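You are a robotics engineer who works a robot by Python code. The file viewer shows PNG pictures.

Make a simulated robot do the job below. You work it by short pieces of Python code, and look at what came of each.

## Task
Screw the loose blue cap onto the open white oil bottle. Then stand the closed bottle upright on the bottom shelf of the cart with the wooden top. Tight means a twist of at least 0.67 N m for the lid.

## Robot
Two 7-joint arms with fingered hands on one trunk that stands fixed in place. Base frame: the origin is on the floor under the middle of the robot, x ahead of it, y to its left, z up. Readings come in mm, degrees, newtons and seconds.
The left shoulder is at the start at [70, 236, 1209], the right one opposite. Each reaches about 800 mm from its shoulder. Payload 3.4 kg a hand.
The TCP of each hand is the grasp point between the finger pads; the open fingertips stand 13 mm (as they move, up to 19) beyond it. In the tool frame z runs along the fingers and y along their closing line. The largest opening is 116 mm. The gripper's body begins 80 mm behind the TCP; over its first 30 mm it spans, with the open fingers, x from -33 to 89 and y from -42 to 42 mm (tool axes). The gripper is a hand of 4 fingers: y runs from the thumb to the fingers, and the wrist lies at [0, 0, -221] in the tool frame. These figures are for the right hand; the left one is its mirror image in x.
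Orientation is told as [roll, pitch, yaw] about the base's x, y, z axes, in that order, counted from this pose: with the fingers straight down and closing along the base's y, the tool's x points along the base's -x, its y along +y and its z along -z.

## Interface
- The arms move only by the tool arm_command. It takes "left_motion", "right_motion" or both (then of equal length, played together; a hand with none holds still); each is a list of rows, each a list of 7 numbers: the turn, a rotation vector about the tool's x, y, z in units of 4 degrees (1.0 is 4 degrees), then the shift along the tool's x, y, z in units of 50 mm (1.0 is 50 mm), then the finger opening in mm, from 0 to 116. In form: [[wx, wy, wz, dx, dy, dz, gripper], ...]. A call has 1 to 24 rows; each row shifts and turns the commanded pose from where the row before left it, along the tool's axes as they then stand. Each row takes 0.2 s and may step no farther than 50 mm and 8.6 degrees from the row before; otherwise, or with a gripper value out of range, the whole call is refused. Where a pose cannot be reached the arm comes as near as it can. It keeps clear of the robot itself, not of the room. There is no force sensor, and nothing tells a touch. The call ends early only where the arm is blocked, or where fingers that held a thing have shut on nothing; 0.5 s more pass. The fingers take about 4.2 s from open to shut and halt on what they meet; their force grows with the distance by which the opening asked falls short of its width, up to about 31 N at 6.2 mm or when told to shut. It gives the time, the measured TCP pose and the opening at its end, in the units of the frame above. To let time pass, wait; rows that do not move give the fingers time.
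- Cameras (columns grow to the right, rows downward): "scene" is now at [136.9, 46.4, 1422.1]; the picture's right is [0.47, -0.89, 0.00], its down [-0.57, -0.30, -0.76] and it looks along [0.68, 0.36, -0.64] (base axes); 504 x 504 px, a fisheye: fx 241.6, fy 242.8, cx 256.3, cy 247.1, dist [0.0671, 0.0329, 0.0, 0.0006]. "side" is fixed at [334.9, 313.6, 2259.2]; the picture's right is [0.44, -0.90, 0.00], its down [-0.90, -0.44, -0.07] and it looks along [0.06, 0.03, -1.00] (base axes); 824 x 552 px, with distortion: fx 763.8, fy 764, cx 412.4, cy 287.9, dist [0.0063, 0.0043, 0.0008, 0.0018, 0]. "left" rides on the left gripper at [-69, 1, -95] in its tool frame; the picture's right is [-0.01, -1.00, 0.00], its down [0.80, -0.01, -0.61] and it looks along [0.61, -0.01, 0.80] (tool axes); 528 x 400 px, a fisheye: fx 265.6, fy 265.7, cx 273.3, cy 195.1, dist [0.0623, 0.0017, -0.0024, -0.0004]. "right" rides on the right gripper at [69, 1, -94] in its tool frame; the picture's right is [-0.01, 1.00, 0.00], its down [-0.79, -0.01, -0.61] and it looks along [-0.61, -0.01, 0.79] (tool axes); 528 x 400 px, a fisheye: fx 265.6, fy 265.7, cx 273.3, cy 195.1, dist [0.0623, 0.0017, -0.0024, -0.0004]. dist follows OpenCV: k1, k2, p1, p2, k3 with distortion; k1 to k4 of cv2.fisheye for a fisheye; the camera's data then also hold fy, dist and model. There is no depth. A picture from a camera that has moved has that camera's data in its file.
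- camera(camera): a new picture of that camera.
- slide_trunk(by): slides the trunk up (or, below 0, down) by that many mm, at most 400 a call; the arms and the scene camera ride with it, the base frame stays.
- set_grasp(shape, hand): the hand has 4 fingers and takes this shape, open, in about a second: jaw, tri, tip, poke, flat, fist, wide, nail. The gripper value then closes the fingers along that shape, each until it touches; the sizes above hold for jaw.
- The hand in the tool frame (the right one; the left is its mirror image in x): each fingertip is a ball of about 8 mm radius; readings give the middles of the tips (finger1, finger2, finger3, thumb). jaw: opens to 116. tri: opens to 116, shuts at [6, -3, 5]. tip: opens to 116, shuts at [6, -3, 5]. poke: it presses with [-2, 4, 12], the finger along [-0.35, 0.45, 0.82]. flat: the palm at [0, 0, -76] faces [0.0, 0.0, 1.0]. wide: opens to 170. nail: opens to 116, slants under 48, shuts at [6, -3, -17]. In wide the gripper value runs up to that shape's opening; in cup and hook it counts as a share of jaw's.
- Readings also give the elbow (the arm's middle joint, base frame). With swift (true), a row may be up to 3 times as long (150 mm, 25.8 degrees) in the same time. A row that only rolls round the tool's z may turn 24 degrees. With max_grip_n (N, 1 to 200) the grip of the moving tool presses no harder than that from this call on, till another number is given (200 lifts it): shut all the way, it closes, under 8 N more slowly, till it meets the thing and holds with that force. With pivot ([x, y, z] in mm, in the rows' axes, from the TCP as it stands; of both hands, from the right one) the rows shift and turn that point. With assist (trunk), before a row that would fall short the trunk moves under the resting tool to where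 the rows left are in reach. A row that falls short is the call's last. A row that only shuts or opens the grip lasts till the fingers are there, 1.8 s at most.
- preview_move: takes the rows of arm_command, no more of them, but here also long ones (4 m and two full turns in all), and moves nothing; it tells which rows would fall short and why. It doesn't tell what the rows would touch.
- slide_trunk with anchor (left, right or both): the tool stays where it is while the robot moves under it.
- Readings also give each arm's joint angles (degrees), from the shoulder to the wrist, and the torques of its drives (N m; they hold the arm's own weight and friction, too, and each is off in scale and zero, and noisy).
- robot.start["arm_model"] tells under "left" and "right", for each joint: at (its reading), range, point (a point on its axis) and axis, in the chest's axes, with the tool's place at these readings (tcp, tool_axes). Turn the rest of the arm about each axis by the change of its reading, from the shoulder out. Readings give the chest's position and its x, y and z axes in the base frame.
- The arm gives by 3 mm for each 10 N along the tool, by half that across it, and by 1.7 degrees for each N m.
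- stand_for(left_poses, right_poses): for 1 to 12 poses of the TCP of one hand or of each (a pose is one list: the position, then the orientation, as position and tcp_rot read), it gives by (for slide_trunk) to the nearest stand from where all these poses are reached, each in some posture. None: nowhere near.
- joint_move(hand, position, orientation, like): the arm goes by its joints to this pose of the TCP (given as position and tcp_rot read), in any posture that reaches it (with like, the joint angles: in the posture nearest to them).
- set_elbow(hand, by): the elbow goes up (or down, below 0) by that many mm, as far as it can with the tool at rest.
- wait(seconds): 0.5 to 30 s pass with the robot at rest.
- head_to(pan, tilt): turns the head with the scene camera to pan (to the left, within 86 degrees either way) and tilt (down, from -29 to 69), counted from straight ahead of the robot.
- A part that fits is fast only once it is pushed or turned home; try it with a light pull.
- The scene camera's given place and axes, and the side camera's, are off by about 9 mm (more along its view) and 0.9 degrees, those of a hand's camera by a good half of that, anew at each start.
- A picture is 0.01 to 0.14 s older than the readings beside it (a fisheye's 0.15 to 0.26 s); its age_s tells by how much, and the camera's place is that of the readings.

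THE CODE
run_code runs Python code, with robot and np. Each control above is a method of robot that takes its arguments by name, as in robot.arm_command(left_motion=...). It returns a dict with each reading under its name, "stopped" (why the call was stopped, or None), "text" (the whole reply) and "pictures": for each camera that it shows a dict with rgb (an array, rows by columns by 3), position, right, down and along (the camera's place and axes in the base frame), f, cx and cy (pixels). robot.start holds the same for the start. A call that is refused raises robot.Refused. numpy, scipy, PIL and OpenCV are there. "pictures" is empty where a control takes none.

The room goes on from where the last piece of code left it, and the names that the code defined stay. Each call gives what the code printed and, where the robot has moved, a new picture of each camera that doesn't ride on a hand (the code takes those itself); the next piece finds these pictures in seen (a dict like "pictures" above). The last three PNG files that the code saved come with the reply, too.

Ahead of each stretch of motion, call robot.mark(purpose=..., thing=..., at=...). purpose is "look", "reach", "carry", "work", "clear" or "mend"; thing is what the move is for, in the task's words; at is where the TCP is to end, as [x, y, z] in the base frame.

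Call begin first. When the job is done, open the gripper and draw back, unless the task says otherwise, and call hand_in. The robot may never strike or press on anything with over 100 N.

Request:
begin()

```text
The code runs in /workdir/runs/start0.
t: 0.0
left_position: [283.0, 380.0, 1232.7]
left_tcp_rot: [-0.1, 0.0, 0.0]
left_grip_width: 116.0
left_shape: jaw
left_fingertips: [[-18.3, 66.4, 5.3], [18.6, 65.6, 4.4], [19.1, -66.0, 5.0], [-19.1, -66.0, 4.9]]
left_joint angles: [33.5, 111.5, 5.7, 116.1, -52.6, 115.3, -60.7]
left_joint torques: [1.38, 9.13, 6.8, -3.88, 0.09, 0.06, -0.07]
left_elbow: [36.4, 487.8, 1311.8]
right_position: [509.8, 3.3, 1272.9]
right_tcp_rot: [0.0, 0.0, 0.0]
right_grip_width: 116.1
right_shape: jaw
right_fingertips: [[19.2, 66.3, 4.6], [-19.1, 66.5, 5.4], [-19.1, -65.9, 5.3], [18.6, -65.6, 5.2]]
right_joint angles: [123.7, -9.5, -91.8, 28.1, 113.6, -115.1, -47.5]
right_joint torques: [12.79, 4.16, 2.29, -2.12, -0.02, -0.01, -0.13]
right_elbow: [293.4, -163.8, 1353.9]
trunk travel left (down, up): [-715.0, 225.0]
chest position: [2.1, 1.8, 1209.1]
chest axes: [[1.0, 0.0, -0.0021], [0.0, 1.0, -0.0017], [0.0021, 0.0017, 1.0]]
head pan, tilt: [27.7, 40.0]
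at 0 s; pictures: scene, side
```

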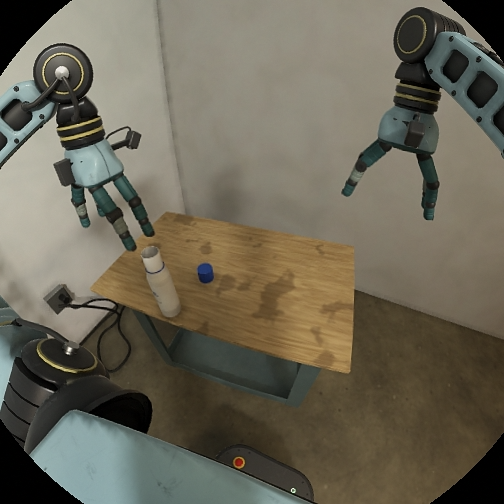

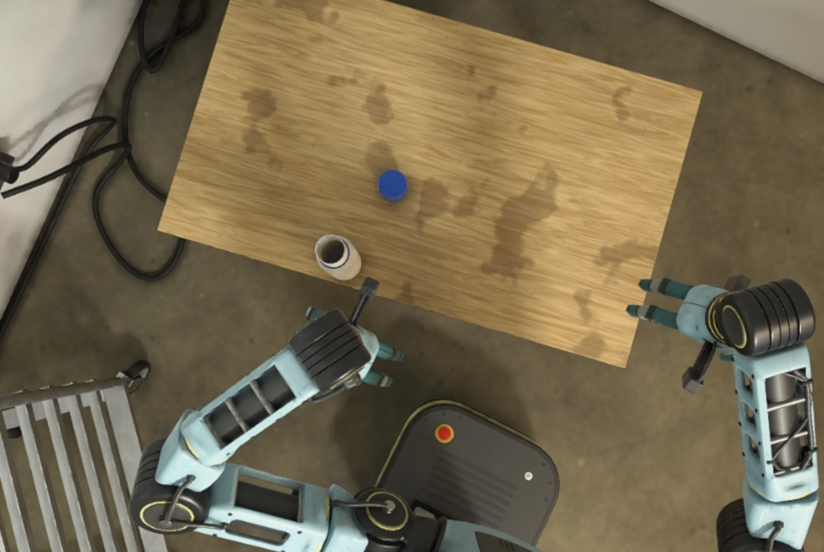

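```python
import cv2, json
from PIL import Image
print(robot.start.keys())
P=robot.start['pictures']
for k,v in P.items():
    print(k,{a:(b if a!='rgb' else b.shape) for a,b in v.items()})
print(robot.start['arm_model'])
def up(img,box,s,name):
    x0,y0,x1,y1=box
    im=Image.fromarray(img[y0:y1,x0:x1]).resize(((x1-x0)*s,(y1-y0)*s),Image.BICUBIC); im.save(name)
up(P['scene']['rgb'],(80,190,380,430),4,'a.png')
up(P['side']['rgb'],(290,150,450,310),6,'b.png')
```

```text
dict_keys(['stopped', 'text', 't', 'left_position', 'left_tcp_rot', 'left_grip_width', 'left_shape', 'left_fingertips', 'left_joint angles', 'left_joint torques', 'left_elbow', 'right_position', 'right_tcp_rot', 'right_grip_width', 'right_shape', 'right_fingertips', 'right_joint angles', 'right_joint torques', 'right_elbow', 'trunk travel left (down, up)', 'chest position', 'chest axes', 'head pan, tilt', 'pictures', 'arm_model'])
scene {'position': array([ 136.9,   46.4, 1422.1]), 'right': array([ 4.650e-01, -8.853e-01,  5.000e-04]), 'down': array([-0.5707, -0.3002, -0.7643]), 'along': array([ 0.6768,  0.3551, -0.6448]), 'f': 241.6, 'cx': 256.3, 'cy': 247.1, 'fy': 242.8, 'dist': array([0.0671, 0.0329, 0.    , 0.0006]), 'model': 'fisheye', 'age_s': 0.159, 'rgb': (504, 504, 3)}
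right {'position': array([ 441.4,    3.6, 1368.2]), 'right': array([ 9.7e-03,  1.0e+00, -6.0e-04]), 'down': array([ 0.7948, -0.0073,  0.6069]), 'along': array([ 0.6069, -0.0064, -0.7948]), 'f': 265.6, 'cx': 273.3, 'cy': 195.1, 'fy': 265.7, 'dist': array([ 0.0623,  0.0017, -0.0024, -0.0004]), 'model': 'fisheye', 'age_s': 0.199, 'rgb': (400, 528, 3)}
left {'position': array([ 352.9,  380.8, 1327.3]), 'right': array([ 9.4e-03, -1.0e+00,  3.0e-04]), 'down': array([-0.7932, -0.0072,  0.609 ]), 'along': array([-0.609 , -0.0059, -0.7932]), 'f': 265.6, 'cx': 273.3, 'cy': 195.1, 'fy': 265.7, 'dist': array([ 0.0623,  0.0017, -0.0024, -0.0004]), 'model': 'fisheye', 'age_s': 0.183, 'rgb': (400, 528, 3)}
side {'position': array([ 334.9,  313.6, 2259.2]), 'right': array([ 0.4392, -0.8984,  0.    ]), 'down': array([-0.8961, -0.4381, -0.071 ]), 'along': array([ 0.0638,  0.0312, -0.9975]), 'f': 763.8, 'cx': 412.4, 'cy': 287.9, 'fy': 764.0, 'dist': array([0.0063, 0.0043, 0.0008, 0.0018, 0.    ]), 'model': 'radial', 'age_s': 0.049, 'rgb': (552, 824, 3)}
{'left': {'at': [33.5, 111.5, 5.67, 116.12, -52.57, 115.26, -60.72], 'range': [[-66.0, 170.0], [-23.0, 147.0], [-147.0, 147.0], [2.0, 144.0], [-164.0, 164.0], [-115.0, 115.0], [-172.0, 172.0]], 'point': [[67.5, 167.2, 0.5], [67.5, 234.1, 0.6], [50.8, 310.4, 25.8], [34.3, 487.3, 102.5], [115.4, 467.8, 159.9], [277.9, 376.4, 248.3], [278.1, 376.5, 193.3]], 'axis': [[0.0, -1.0, -0.0017], [0.8327, -0.0009, 0.5537], [0.2029, -0.9299, -0.3067], [0.5949, 0.3658, -0.7157], [-0.7877, 0.4429, -0.4283], [0.4888, 0.8724, 0.0031], [-0.0031, -0.0018, 1.0]], 'slides': [False, False, False, False, False, False, False], 'tcp': [278.6, 376.8, 26.9], 'tool_axes': [[-1.0, -0.0003, -0.0031], [-0.0003, 1.0, 0.0018], [0.0031, 0.0018, -1.0]]}, 'right': {'at': [123.68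, -9.54, -91.8, 28.13, 113.56, -115.13, -47.52], 'range': [[-66.0, 170.0], [-23.0, 147.0], [-147.0, 147.0], [2.0, 144.0], [-164.0, 164.0], [-115.0, 115.0], [-172.0, 172.0]], 'point': [[67.5, -171.2, -0.1], [67.5, -238.1, -0.2], [134.7, -224.6, 44.9], [288.2, -164.8, 146.6], [367.0, -128.2, 198.6], [504.4, -2.3, 287.2], [504.7, -2.1, 232.2]], 'axis': [[0.0, -1.0, -0.0017], [0.5563, 0.0014, -0.831], [0.8195, 0.1648, 0.5489], [-0.5604, 0.0296, 0.8277], [0.6661, 0.6101, 0.4291], [0.6752, -0.7376, 0.0007], [0.004, 0.0028, -1.0]], 'slides': [False, False, False, False, False, False, False], 'tcp': [505.3, -1.7, 65.8], 'tool_axes': [[-1.0, 0.0001, -0.004], [0.0001, 1.0, 0.0028], [0.004, 0.0028, -1.0]]}}
at 0 s; pictures: a.png, b.png
```

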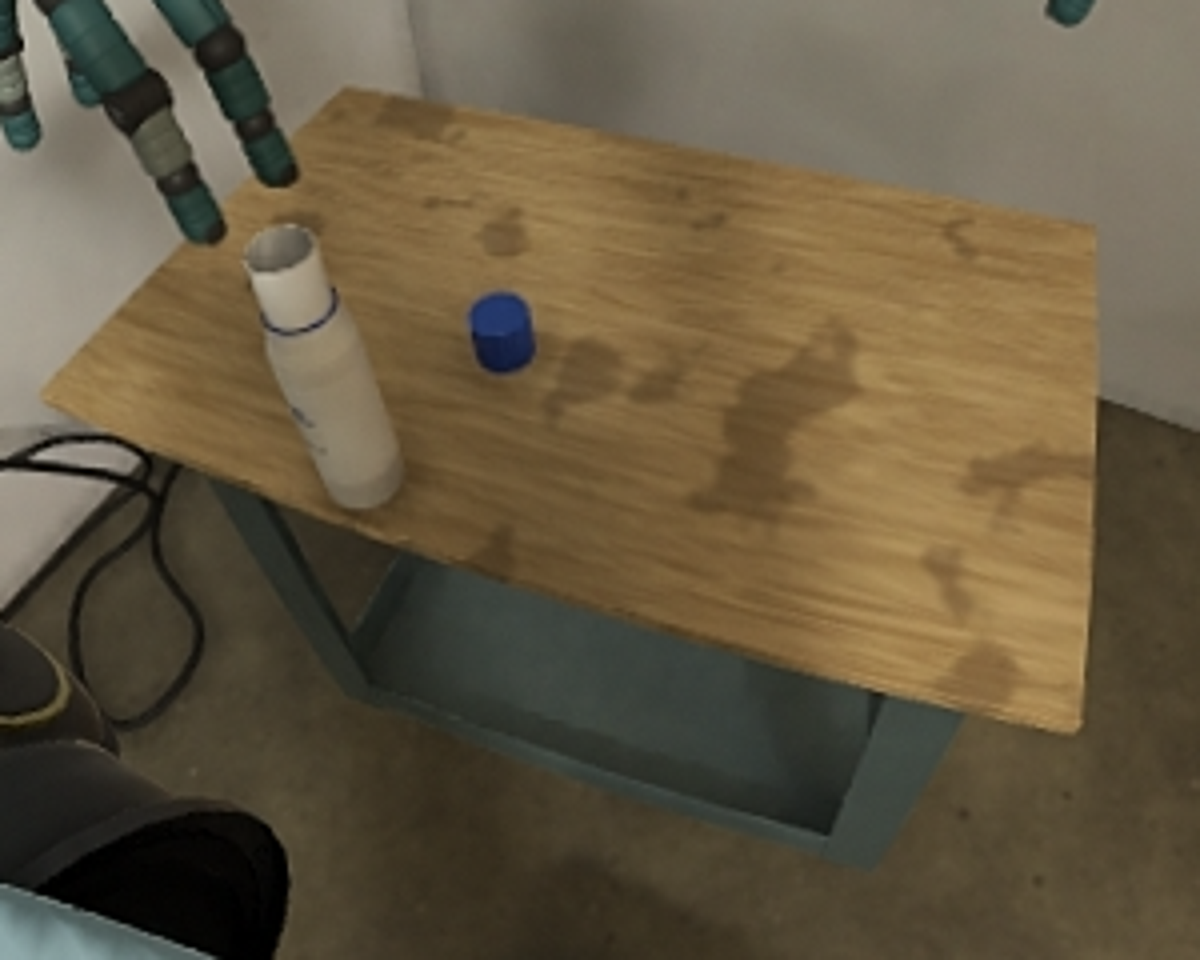

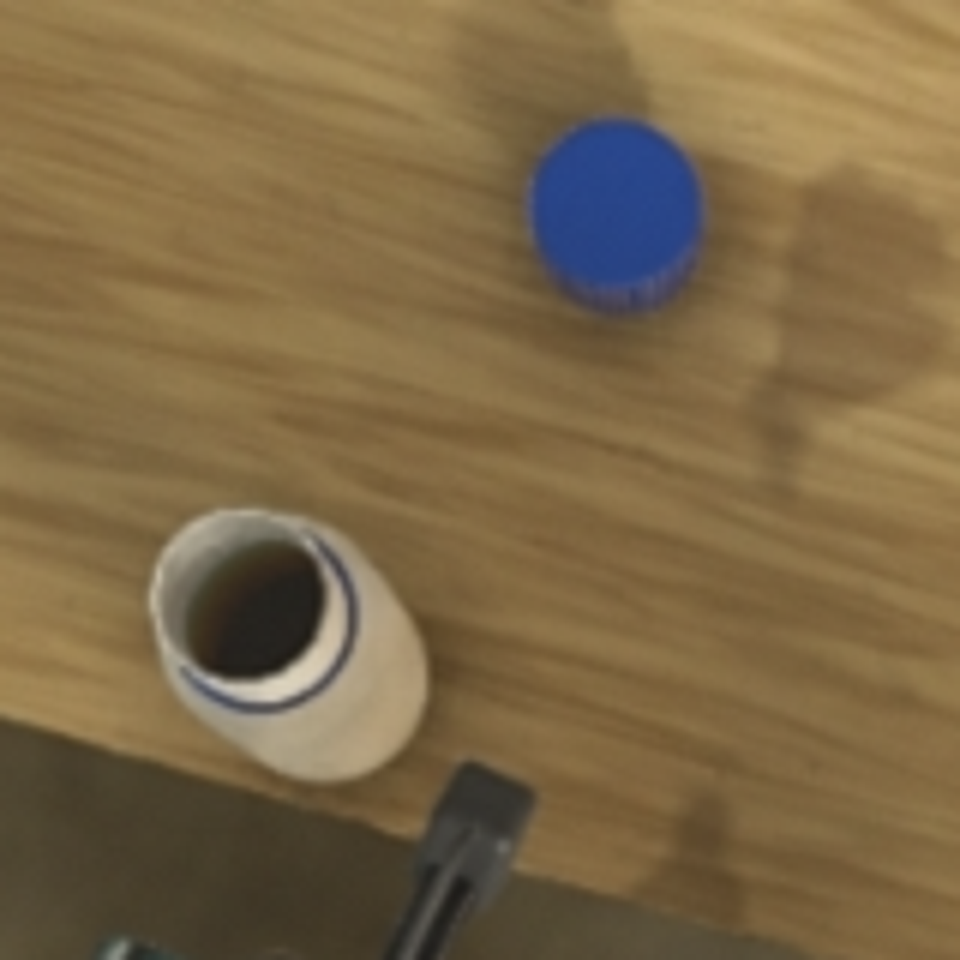

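```python
from scipy.spatial.transform import Rotation as Rot
from scipy.optimize import least_squares
np.set_printoptions(precision=2,suppress=True,linewidth=160)
def Kof(c): return np.array([[c['f'],0,c['cx']],[0,c['fy'],c['cy']],[0,0,1.]])
def Rof(c): return np.array([c['right'],c['down'],c['along']]).T
def ray(c,uv):
    p=np.array(uv,float).reshape(1,1,2)
    if c['model']=='fisheye': q=cv2.fisheye.undistortPoints(p,Kof(c),np.array(c['dist'],float))
    else: q=cv2.undistortPoints(p,Kof(c),np.array(c['dist'],float))
    d=Rof(c)@np.array([q[0,0,0],q[0,0,1],1]); return np.array(c['position'],float),d/np.linalg.norm(d)
def proj(c,X):
    X=np.atleast_2d(np.array(X,float)); Y=(X-c['position'])@Rof(c)
    if c['model']=='fisheye':
        r=np.hypot(Y[:,0],Y[:,1])+1e-12; th=np.arctan2(r,Y[:,2]); k=c['dist']
        td=th*(1+k[0]*th**2+k[1]*th**4+k[2]*th**6+k[3]*th**8)
        return np.c_[c['f']*td*Y[:,0]/r+c['cx'],c['fy']*td*Y[:,1]/r+c['cy']]
    q,_=cv2.projectPoints(Y.reshape(-1,1,3),np.zeros(3),np.zeros(3),Kof(c),np.array(c['dist'],float)); return q.reshape(-1,2)
def tri(obs):
    A=np.zeros((3,3));b=np.zeros(3);rs=[]
    for c,uv in obs:
        o,d=ray(c,uv);M=np.eye(3)-np.outer(d,d);A+=M;b+=M@o;rs.append((o,M))
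    X=np.linalg.solve(A,b); return X,[round(float(np.linalg.norm(M@(X-o))),1) for o,M in rs]
def onz(c,uv,z):
    o,d=ray(c,uv); return o+d*(z-o[2])/d[2]
sc,sd=P['scene'],P['side']
def A(u,v): return (80+(u+.5)/4-.5,190+(v+.5)/4-.5)
def B(u,v): return (290+(u+.5)/6-.5,150+(v+.5)/6-.5)
print('FL',tri([(sc,A(44,396)),(sd,(158,229))]))
print('FR',tri([(sc,A(1081,726)),(sd,(625,367))]))
print('BR',tri([(sc,A(1098,227)),(sd,(702,92))]))
print('cap top',tri([(sc,A(500,316)),(sd,B(616,203))]))
print('mouth',tri([(sc,A(281,248)),(sd,B(240,596))]))
Image.fromarray(P['left']['rgb']).resize((1056,800),Image.BICUBIC).save('a.png')
Image.fromarray(P['right']['rgb']).resize((1056,800),Image.BICUBIC).save('b.png')
Image.fromarray(P['scene']['rgb']).resize((1260,1260),Image.BICUBIC).save('c.png')
```

```text
FL (array([308.34, 865.59, 763.29]), [6.6, 6.6])
FR (array([473.2 , -76.67, 764.74]), [1.6, 1.6])
BR (array([1031.98,   21.39,  768.02]), [6.4, 6.4])
cap top (array([586.39, 484.86, 816.08]), [5.2, 5.2])
mouth (array([ 409.68,  502.5 , 1024.83]), [2.5, 2.5])
at 0 s; pictures: a.png, b.png, c.png
```

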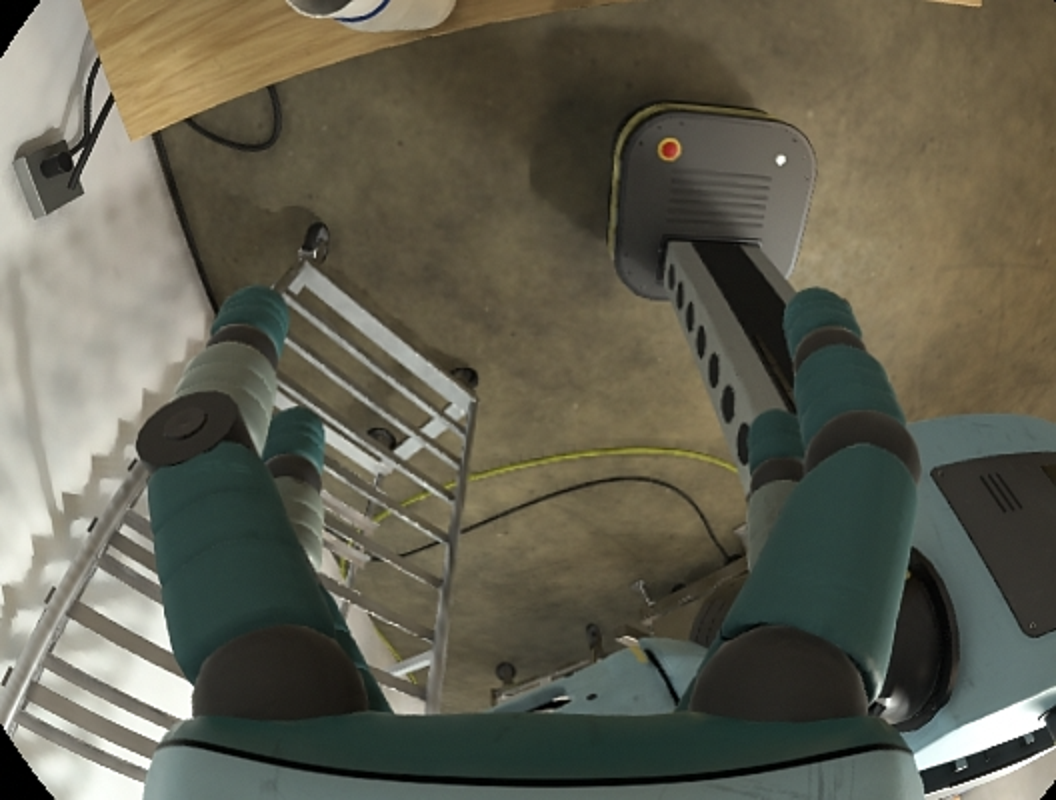

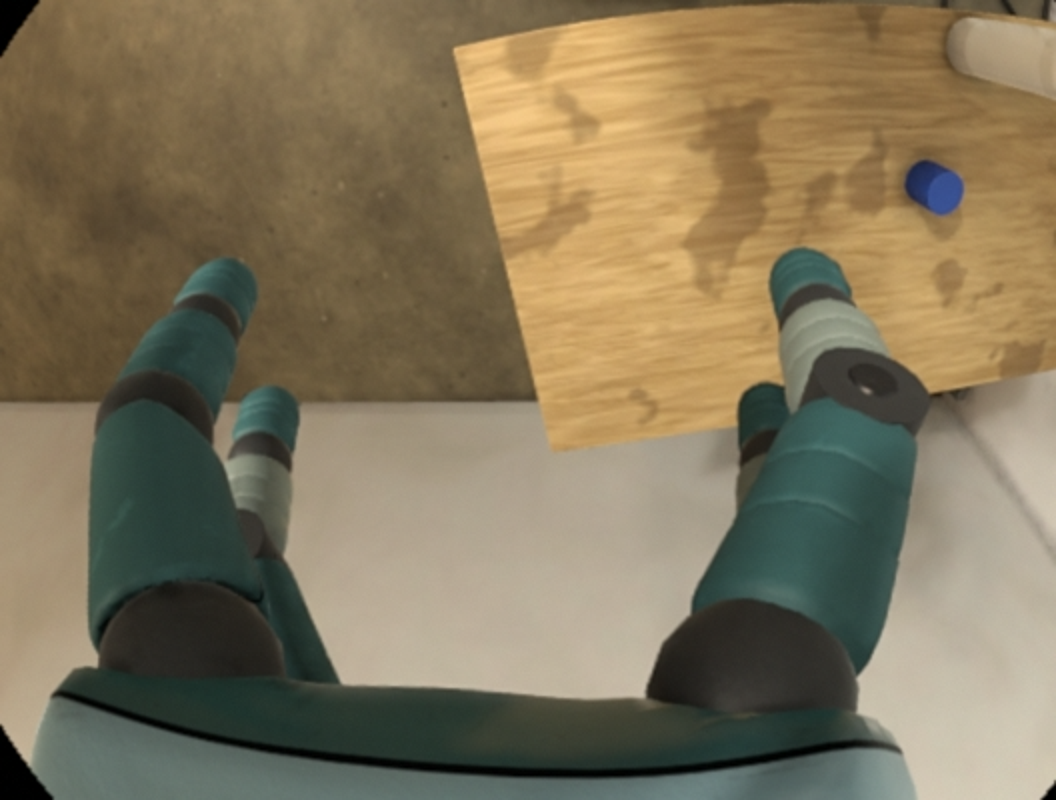

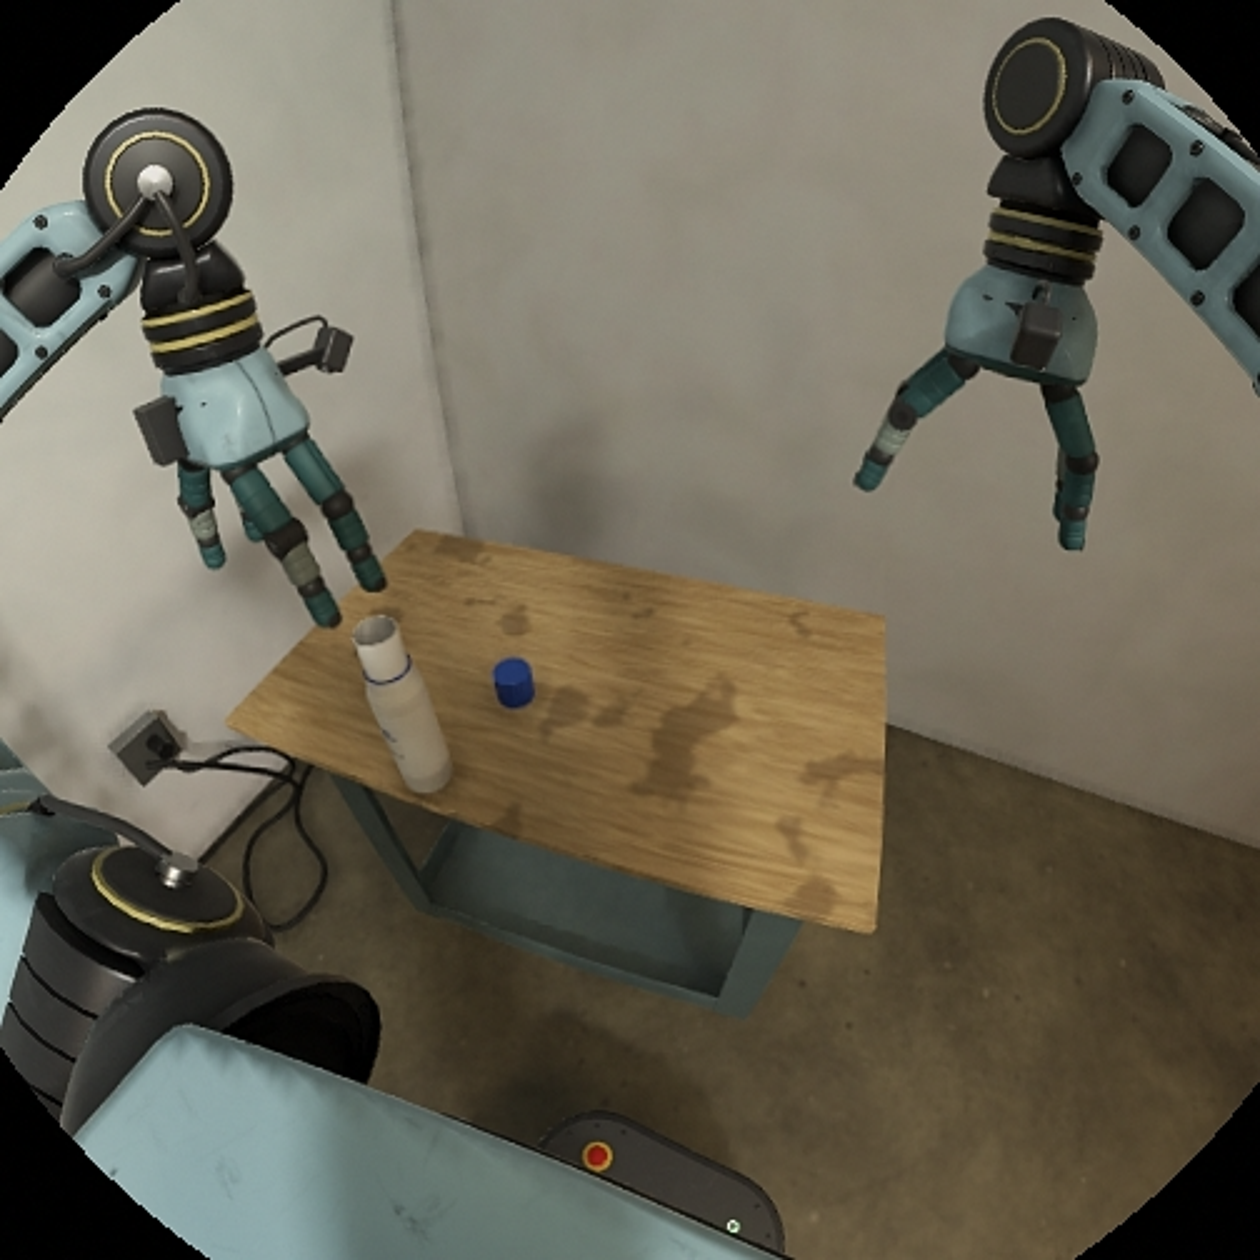

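```python
R0=np.diag([-1.,1,-1])
def Rtool(rpy): return Rot.from_euler('xyz',rpy,degrees=True).as_matrix()@R0
def rpy_of(R): return Rot.from_matrix(R@R0.T).as_euler('xyz',degrees=True)
def pose(r,h): return np.array(r[h+'_position'],float),Rtool(r[h+'_tcp_rot'])
def tips(r,h):
    p,R=pose(r,h); return p+np.array(r[h+'_fingertips'])@R.T
def sph(c,X,rad,n=40):
    d=X-c['position'];L=np.linalg.norm(d);d=d/L
    a=np.cross(d,[0.3,0.2,1]);a/=np.linalg.norm(a);b=np.cross(d,a)
    t=np.linspace(0,2*np.pi,n)[:,None]; rr=rad/np.sqrt(1-(rad/L)**2)
    return X+rr*(np.cos(t)*a+np.sin(t)*b)
def circ(cen,rad,R=np.eye(3),n=60):
    t=np.linspace(0,2*np.pi,n)[:,None]
    return np.array(cen)+rad*(np.cos(t)*R[:,0]+np.sin(t)*R[:,1])
def over(c,box,s,curves=(),name=None,gain=1.0,dots=True):
    x0,y0,x1,y1=box
    im=cv2.resize(np.ascontiguousarray(c['rgb'][y0:y1,x0:x1]),None,fx=s,fy=s,interpolation=cv2.INTER_CUBIC)
    if gain!=1: im=np.clip(im.astype(float)*gain,0,255).astype(np.uint8)
    for X in curves:
        q=(proj(c,X)-[x0,y0]+.5)*s-.5
        if dots:
            for u in q: cv2.circle(im,(int(round(u[0])),int(round(u[1]))),1,(255,0,0),-1)
        else: cv2.polylines(im,[np.round(q).astype(np.int32)],False,(255,0,0),1,cv2.LINE_AA)
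    if name: Image.fromarray(im).save(name)
    return im
S=robot.start
TL,TR=tips(S,'left'),tips(S,'right')
a=over(sc,(65,190,175,270),7,[sph(sc,X,8,20) for X in TL]); b=over(sc,(335,160,445,240),7,[sph(sc,X,8,20) for X in TR])
c_=over(sd,(300,300,410,400),7,[sph(sd,X,8,20) for X in TL]); d_=over(sd,(610,250,720,350),7,[sph(sd,X,8,20) for X in TR])
Image.fromarray(np.vstack([np.hstack([a,b]),np.hstack([c_,d_])])).save('a.png')
over(P['left'],(80,110,460,270),4,[sph(P['left'],X,8) for X in TL],'b.png')
over(P['right'],(60,100,460,260),4,[sph(P['right'],X,8) for X in TR],'c.png');
```

```text
at 0 s; pictures: a.png, b.png, c.png
```

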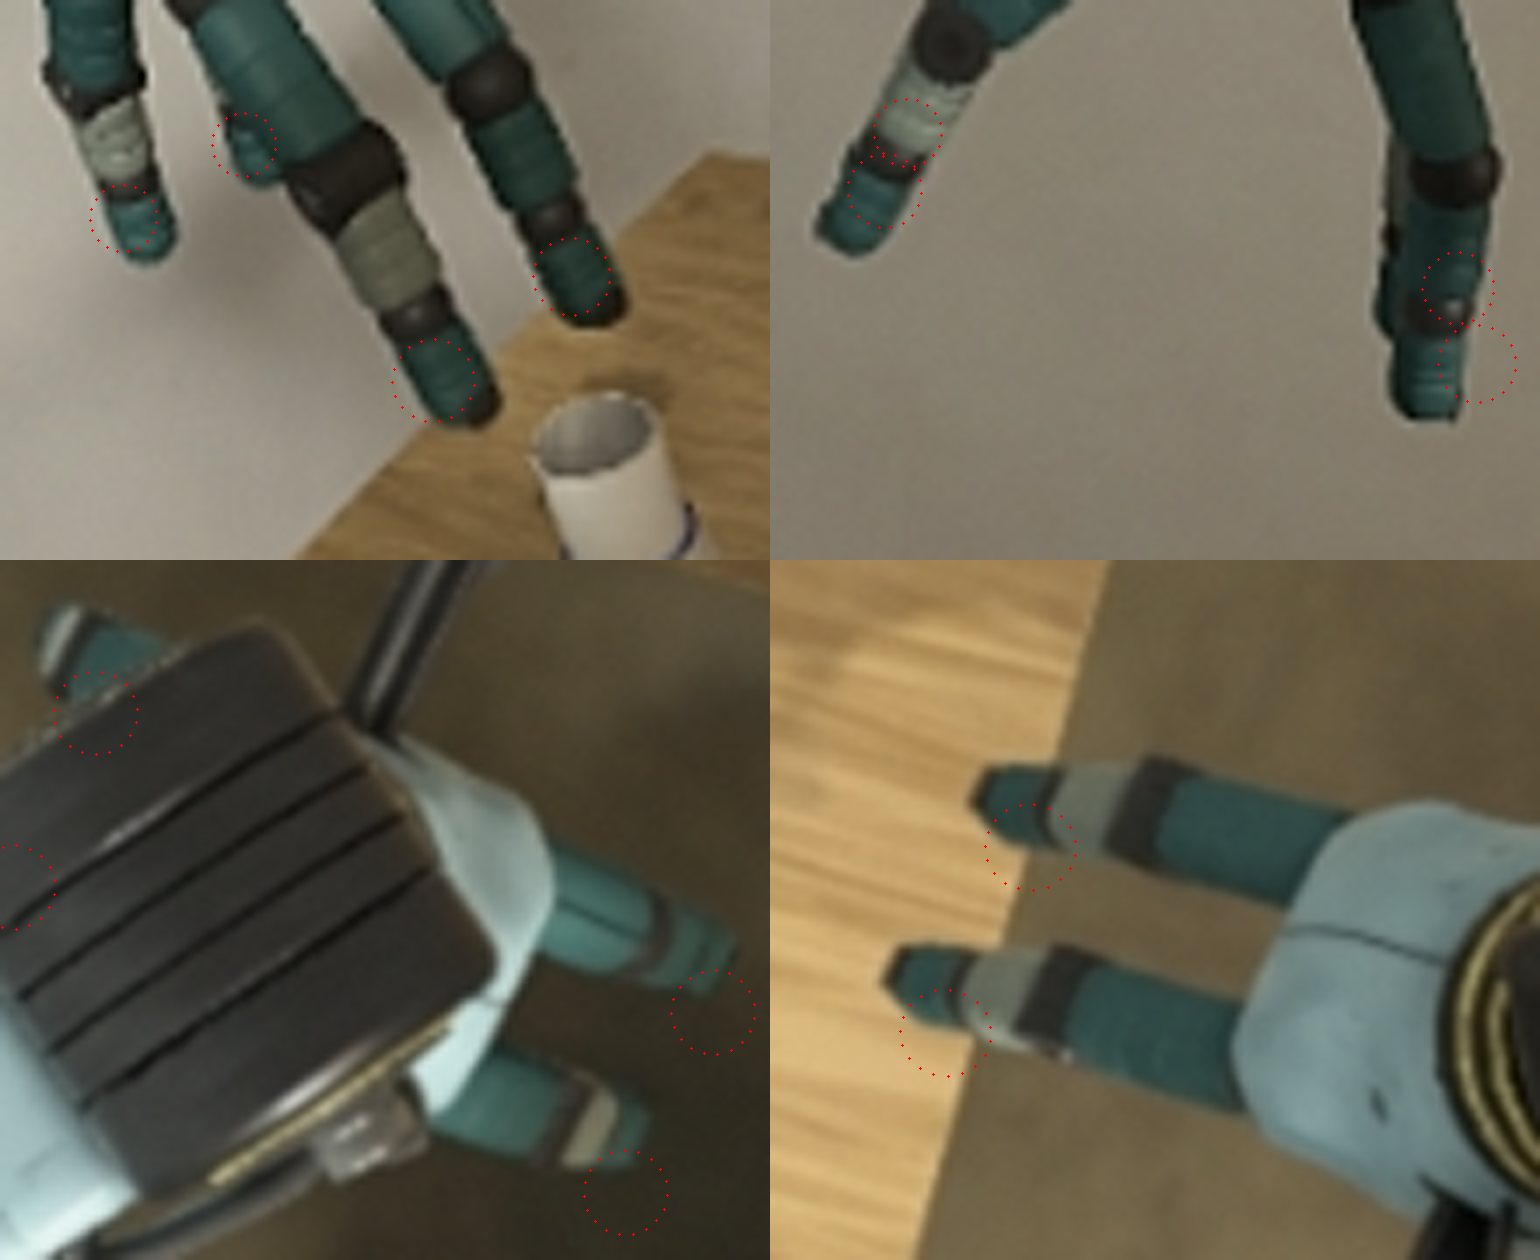

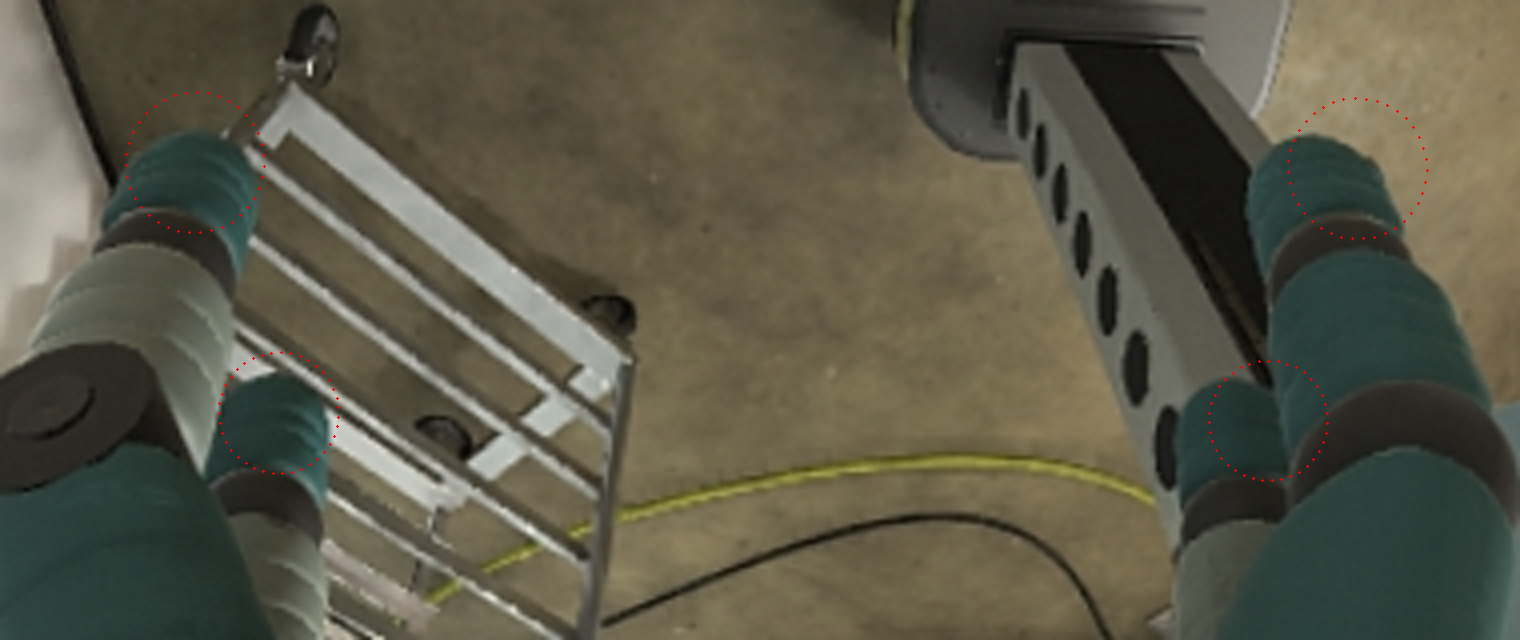

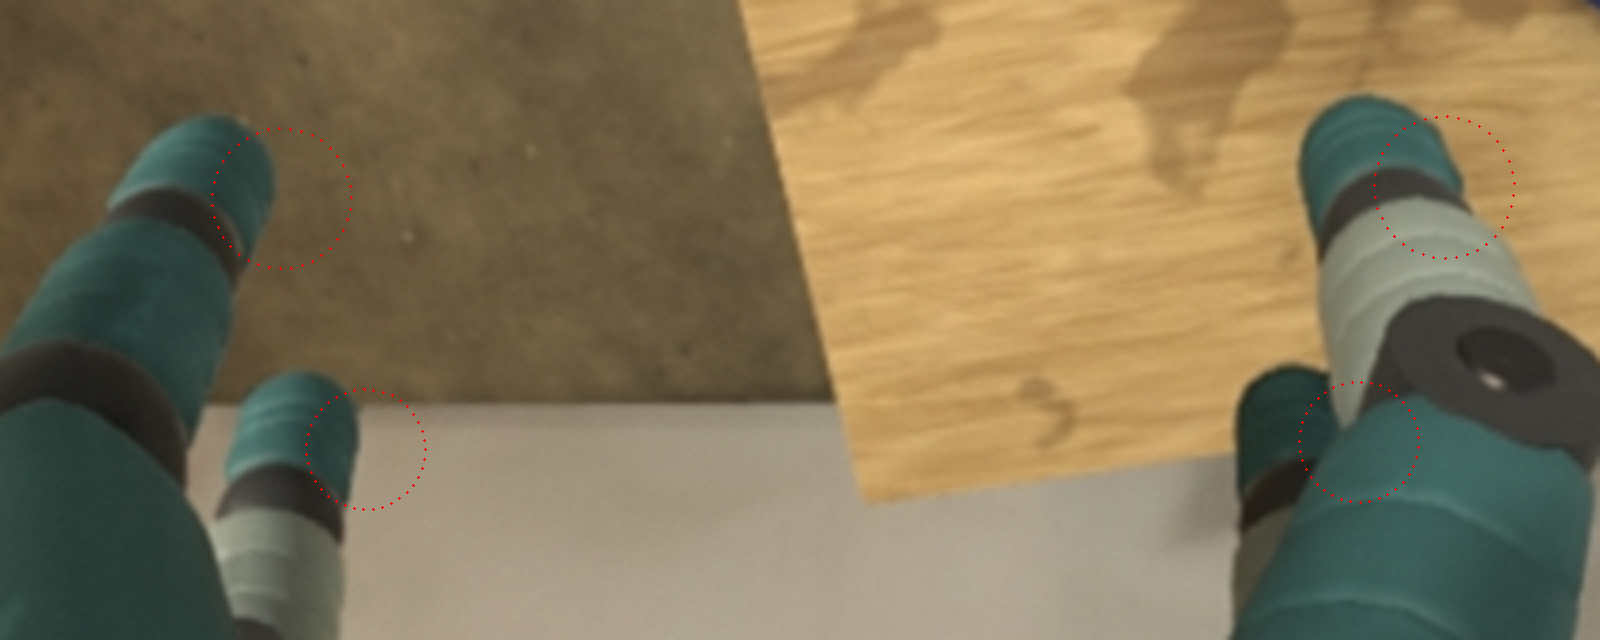

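```python
def cp(o,s,u,v,off=(0,0)): return (o[0]+(u-off[0]+.5)/s-.5,o[1]+(v-off[1]+.5)/s-.5)
V={}  # views: name->(camera name, pic)
for k in P: V[k+'0']=(k,P[k])
CN=['scene','side','left','right']; COR={k:np.zeros(6) for k in CN}
def cor(c,name,x=None):
    x=COR[name] if x is None else x
    R=Rof(c); U,_,Vt=np.linalg.svd(R); R=U@Vt
    d=dict(c); d['position']=np.array(c['position'])+R@x[:3]
    R2=R@Rot.from_rotvec(np.radians(x[3:])).as_matrix(); d['right'],d['down'],d['along']=R2.T
    return d
def cv_(v): return cor(V[v][1],V[v][0])
pl,Rl=pose(S,'left');pr,Rr=pose(S,'right')
L=lambda x,y: pl+Rl@[x,y,5]; Rr_=lambda x,y: pr+Rr@[x,y,5]
KN=[('scene0',L(19,66),cp((65,190),7,146,234),.8),('scene0',L(-19,66),cp((65,190),7,262,158),.8),('scene0',L(19,-66),cp((65,190),7,461,392),.8),('scene0',L(-19,-66),cp((65,190),7,591,291),.8),
('scene0',Rr_(19,66),cp((335,160),7,856,222,(770,0)),.8),('scene0',Rr_(19,-66),cp((335,160),7,1428,386,(770,0)),.8),
('side0',L(-19,-66),cp((300,300),7,697,952,(0,560)),.8),('side0',L(19,-66),cp((300,300),7,612,1128,(0,560)),.8),
('side0',Rr_(-19,66),cp((610,250),7,1008,802,(770,560)),.8),('side0',Rr_(19,66),cp((610,250),7,921,982,(770,560)),.8),
('left0',L(-19,66),cp((80,110),4,188,197),1.5),('left0',L(19,66),cp((80,110),4,273,428),1.5),('left0',L(-19,-66),cp((80,110),4,1315,201),1.5),('left0',L(19,-66),cp((80,110),4,1233,434),1.5),
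('right0',Rr_(19,-66),cp((60,100),4,208,181),1.5),('right0',Rr_(-19,-66),cp((60,100),4,302,427),1.5),('right0',Rr_(19,66),cp((60,100),4,1366,162),1.5),('right0',Rr_(-19,66),cp((60,100),4,1293,421),1.5)]
H=lambda u,v: cp((0,0),2,u,v)
TP=[[('scene0',A(44,396)),('side0',(158,229)),('left0',H(130,139))],
    [('scene0',A(1081,726)),('side0',(625,367)),('right0',H(454,49)),('left0',H(980,6))],
    [('scene0',A(1098,227)),('side0',(702,92)),('right0',H(552,451))]]
FP=[]  # free points
ZT=765.
def BA(TPs,sig=0.6,verbose=True):
    global ZT
    pts0=np.array([onz(cv_(t[0][0]),t[0][1],ZT)[:2] for t in TPs])
    fp0=np.array([tri([(cv_(v),uv) for v,uv in t])[0] for t in FP]).reshape(-1,3)
    by={}
    for i,t in enumerate(TPs+FP):
        for v,uv in t: by.setdefault(v,[]).append((i,uv[0],uv[1]))
    by={v:np.array(a) for v,a in by.items()}
    n=len(TPs)
    def f(x):
        C={k:x[6*i:6*i+6] for i,k in enumerate(CN)};z=x[24]
        pts=np.vstack([np.c_[x[25:25+2*n].reshape(-1,2),np.full(n,z)],x[25+2*n:].reshape(-1,3)])
        cs={v:cor(V[v][1],V[v][0],C[V[v][0]]) for v in V}
        r=[]
        for k in CN:
            s=1 if k in('scene','side') else .6
            r.append(C[k]/(s*np.array([5,5,8,.6,.6,.6])))
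        for v,X,uv,s in KN: r.append((proj(cs[v],X)[0]-uv)/s)
        for v,a in by.items(): r.append(((proj(cs[v],pts[a[:,0].astype(int)])-a[:,1:])/sig).ravel())
        return np.concatenate(r)
    x0=np.r_[np.concatenate([COR[k] for k in CN]),ZT,pts0.ravel(),fp0.ravel()]
    s=least_squares(f,x0,loss='soft_l1',f_scale=2,x_scale='jac')
    for i,k in enumerate(CN): COR[k]=s.x[6*i:6*i+6]
    ZT=s.x[24]
    if verbose:
        cov=np.linalg.inv(s.jac.T@s.jac)
        print(COR,'ZT',ZT,'+-',np.sqrt(cov[24,24]),'rms',np.sqrt(np.mean(s.fun**2)));print('known res',s.fun[24:24+2*len(KN)]);print(s.x[25:31])
    return s
s=BA(TP)
def ortho(c,z,xr=(280,1050),yr=(-100,980),res=1.5):
    xs=np.arange(xr[1],xr[0],-res);ys=np.arange(yr[1],yr[0],-res)
    X,Y=np.meshgrid(xs,ys,indexing='ij');q=proj(c,np.c_[X.ravel(),Y.ravel(),np.full(X.size,z)]).reshape(*X.shape,2).astype(np.float32)
    return cv2.remap(c['rgb'],q[...,0],q[...,1],cv2.INTER_CUBIC),xs,ys
O={v:ortho(cv_(v),ZT)[0] for v in V}
Image.fromarray(np.vstack([np.hstack([O['side0'],O['scene0']]),np.hstack([O['right0'],O['left0']])])).save('a.png')
```

```text
{'scene': array([ -1.73,  -1.94, -13.66,   0.09,   0.5 ,   0.03]), 'side': array([ 5.23,  0.11, -5.73, -0.61, -0.15, -0.32]), 'left': array([ 2.32, -2.96, -4.35,  0.03,  0.32,  0.06]), 'right': array([ 9.25,  1.39,  0.1 , -0.58,  0.03, -0.02])} ZT 787.5589564573305 +- 2.9699068442736154 rms 0.6335604750757619
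known res [ 0.04  0.33  0.75  0.21 -0.33  0.3  -0.05  0.35 -0.19 -0.68 -0.21 -0.31  0.13 -0.1  -0.35  0.11  0.55 -0.31  0.43  0.15  0.3  -1.05 -0.19  0.7   0.06 -0.4
 -0.06  0.89  0.18 -0.44  0.11  0.26  0.3  -0.25  0.    0.39]
[ 298.1   846.98  459.85  -81.41 1012.71   14.65]
at 0 s; pictures: a.png
```

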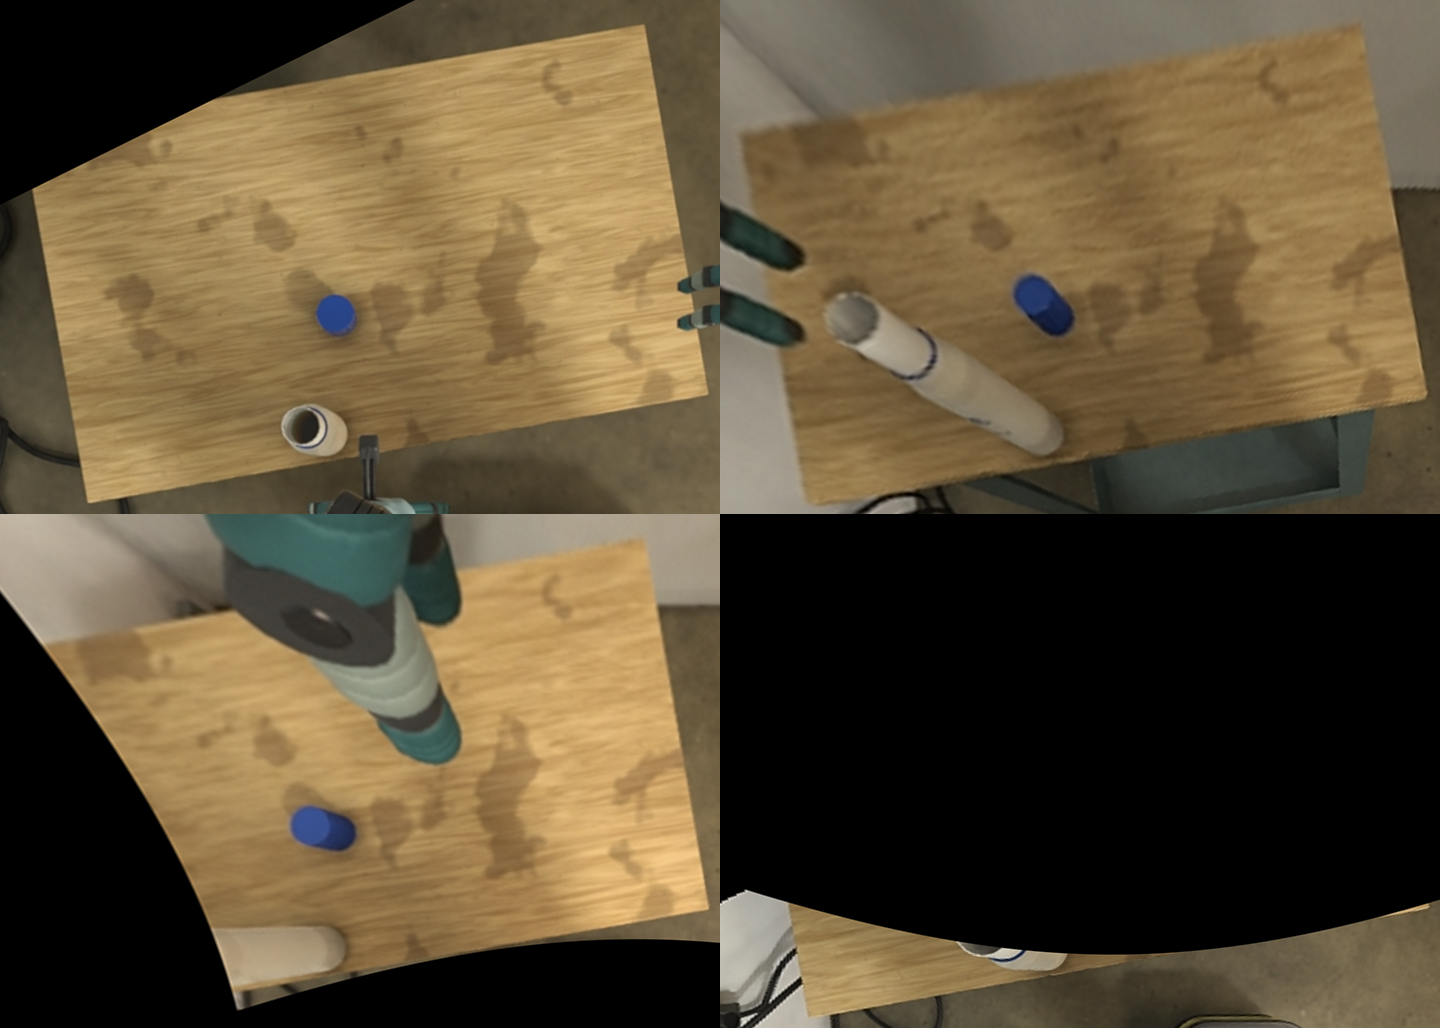

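```python
def gray(im):
    g=np.log(im.astype(np.float32).mean(2)+10); return cv2.GaussianBlur(g,(0,0),1.3)-cv2.GaussianBlur(g,(0,0),8)
def woodmask(im):
    f=im.astype(float)+1; return (f[...,0]/f[...,2]>1.45)&(f[...,0]>70)&(f[...,0]/f[...,1]>1.1)
def matches(views,ref='side0',step=40,hw=20,sr=7,thr=.75):
    o0,xs,ys=ortho(cv_(ref),ZT);g0=gray(o0);m0=woodmask(o0)
    os_={v:ortho(cv_(v),ZT)[0] for v in views};gs={v:gray(o) for v,o in os_.items()};ms={v:woodmask(o) for v,o in os_.items()}
    cs={v:cv_(v) for v in views+[ref]}
    out=[];m=hw+sr
    for i in range(m,len(xs)-m,step):
        for j in range(m,len(ys)-m,step):
            if m0[i-m:i+m+1,j-m:j+m+1].mean()<.99: continue
            t=[(ref,tuple(proj(cs[ref],[xs[i],ys[j],ZT])[0]))]
            for v in views:
                if ms[v][i-m:i+m+1,j-m:j+m+1].mean()<.99: continue
                r=cv2.matchTemplate(gs[v][i-m:i+m+1,j-m:j+m+1],g0[i-hw:i+hw+1,j-hw:j+hw+1],cv2.TM_CCOEFF_NORMED)
                a,b=np.unravel_index(r.argmax(),r.shape)
                if r.max()<thr or a in(0,2*sr) or b in(0,2*sr): continue
                w=r[a-1:a+2,b-1:b+2];g=np.array([w[2,1]-w[0,1],w[1,2]-w[1,0]])/2
                hxy=(w[2,2]+w[0,0]-w[0,2]-w[2,0])/4
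                Hh=np.array([[w[2,1]+w[0,1]-2*w[1,1],hxy],[hxy,w[1,2]+w[1,0]-2*w[1,1]]])
                d=-np.linalg.solve(Hh,g)
                if abs(d).max()>1.2: continue
                t.append((v,tuple(proj(cs[v],[xs[i]-1.5*(a+d[0]-sr),ys[j]-1.5*(b+d[1]-sr),ZT])[0])))
            if len(t)>1: out.append(t)
    return out
M=matches(['scene0','right0']);print(len(M),sum(len(t) for t in M))
s=BA(TP+M,sig=.4)
sc,sd,rc,lc=cv_('scene0'),cv_('side0'),cv_('right0'),cv_('left0')
print('cap top',tri([(sc,A(500,316)),(sd,B(616,203)),(rc,H(942,191))]))
print('mouth',tri([(sc,A(281,248)),(sd,B(240,596))]))
over(sc,(125,235,225,330),11,[],'a.png')
over(sc,(120,295,340,420),7,[],'b.png',gain=2);
```

```text
86 223
{'scene': array([ -2.3 ,  -2.28, -14.55,   0.01,   0.66,   0.08]), 'side': array([ 4.92, -1.3 , -5.13, -0.7 , -0.16, -0.36]), 'left': array([ 2.13, -3.06, -4.6 , -0.07,  0.39,  0.05]), 'right': array([ 9.06,  1.39,  0.49, -0.56,  0.12,  0.03])} ZT 789.7303231681791 +- 1.859861667013071 rms 0.41900681961985414
known res [-0.28  0.42  0.39  0.28 -0.46  0.36 -0.27  0.39 -0.96 -0.7  -1.31 -0.43  0.47 -0.27 -0.03 -0.06  1.15 -0.28  0.98  0.2   0.46 -1.17 -0.09  0.51 -0.09 -0.47
 -0.21  0.7  -0.21 -0.42 -0.19  0.42  0.51 -0.37  0.16  0.38]
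[ 297.14  845.39  459.16  -80.78 1010.23   15.24]
cap top (array([571.75, 471.9 , 834.08]), [1.1, 0.8, 1.7])
mouth (array([ 399.24,  491.39, 1039.45]), [1.2, 1.2])
at 0 s; pictures: a.png, b.png
```

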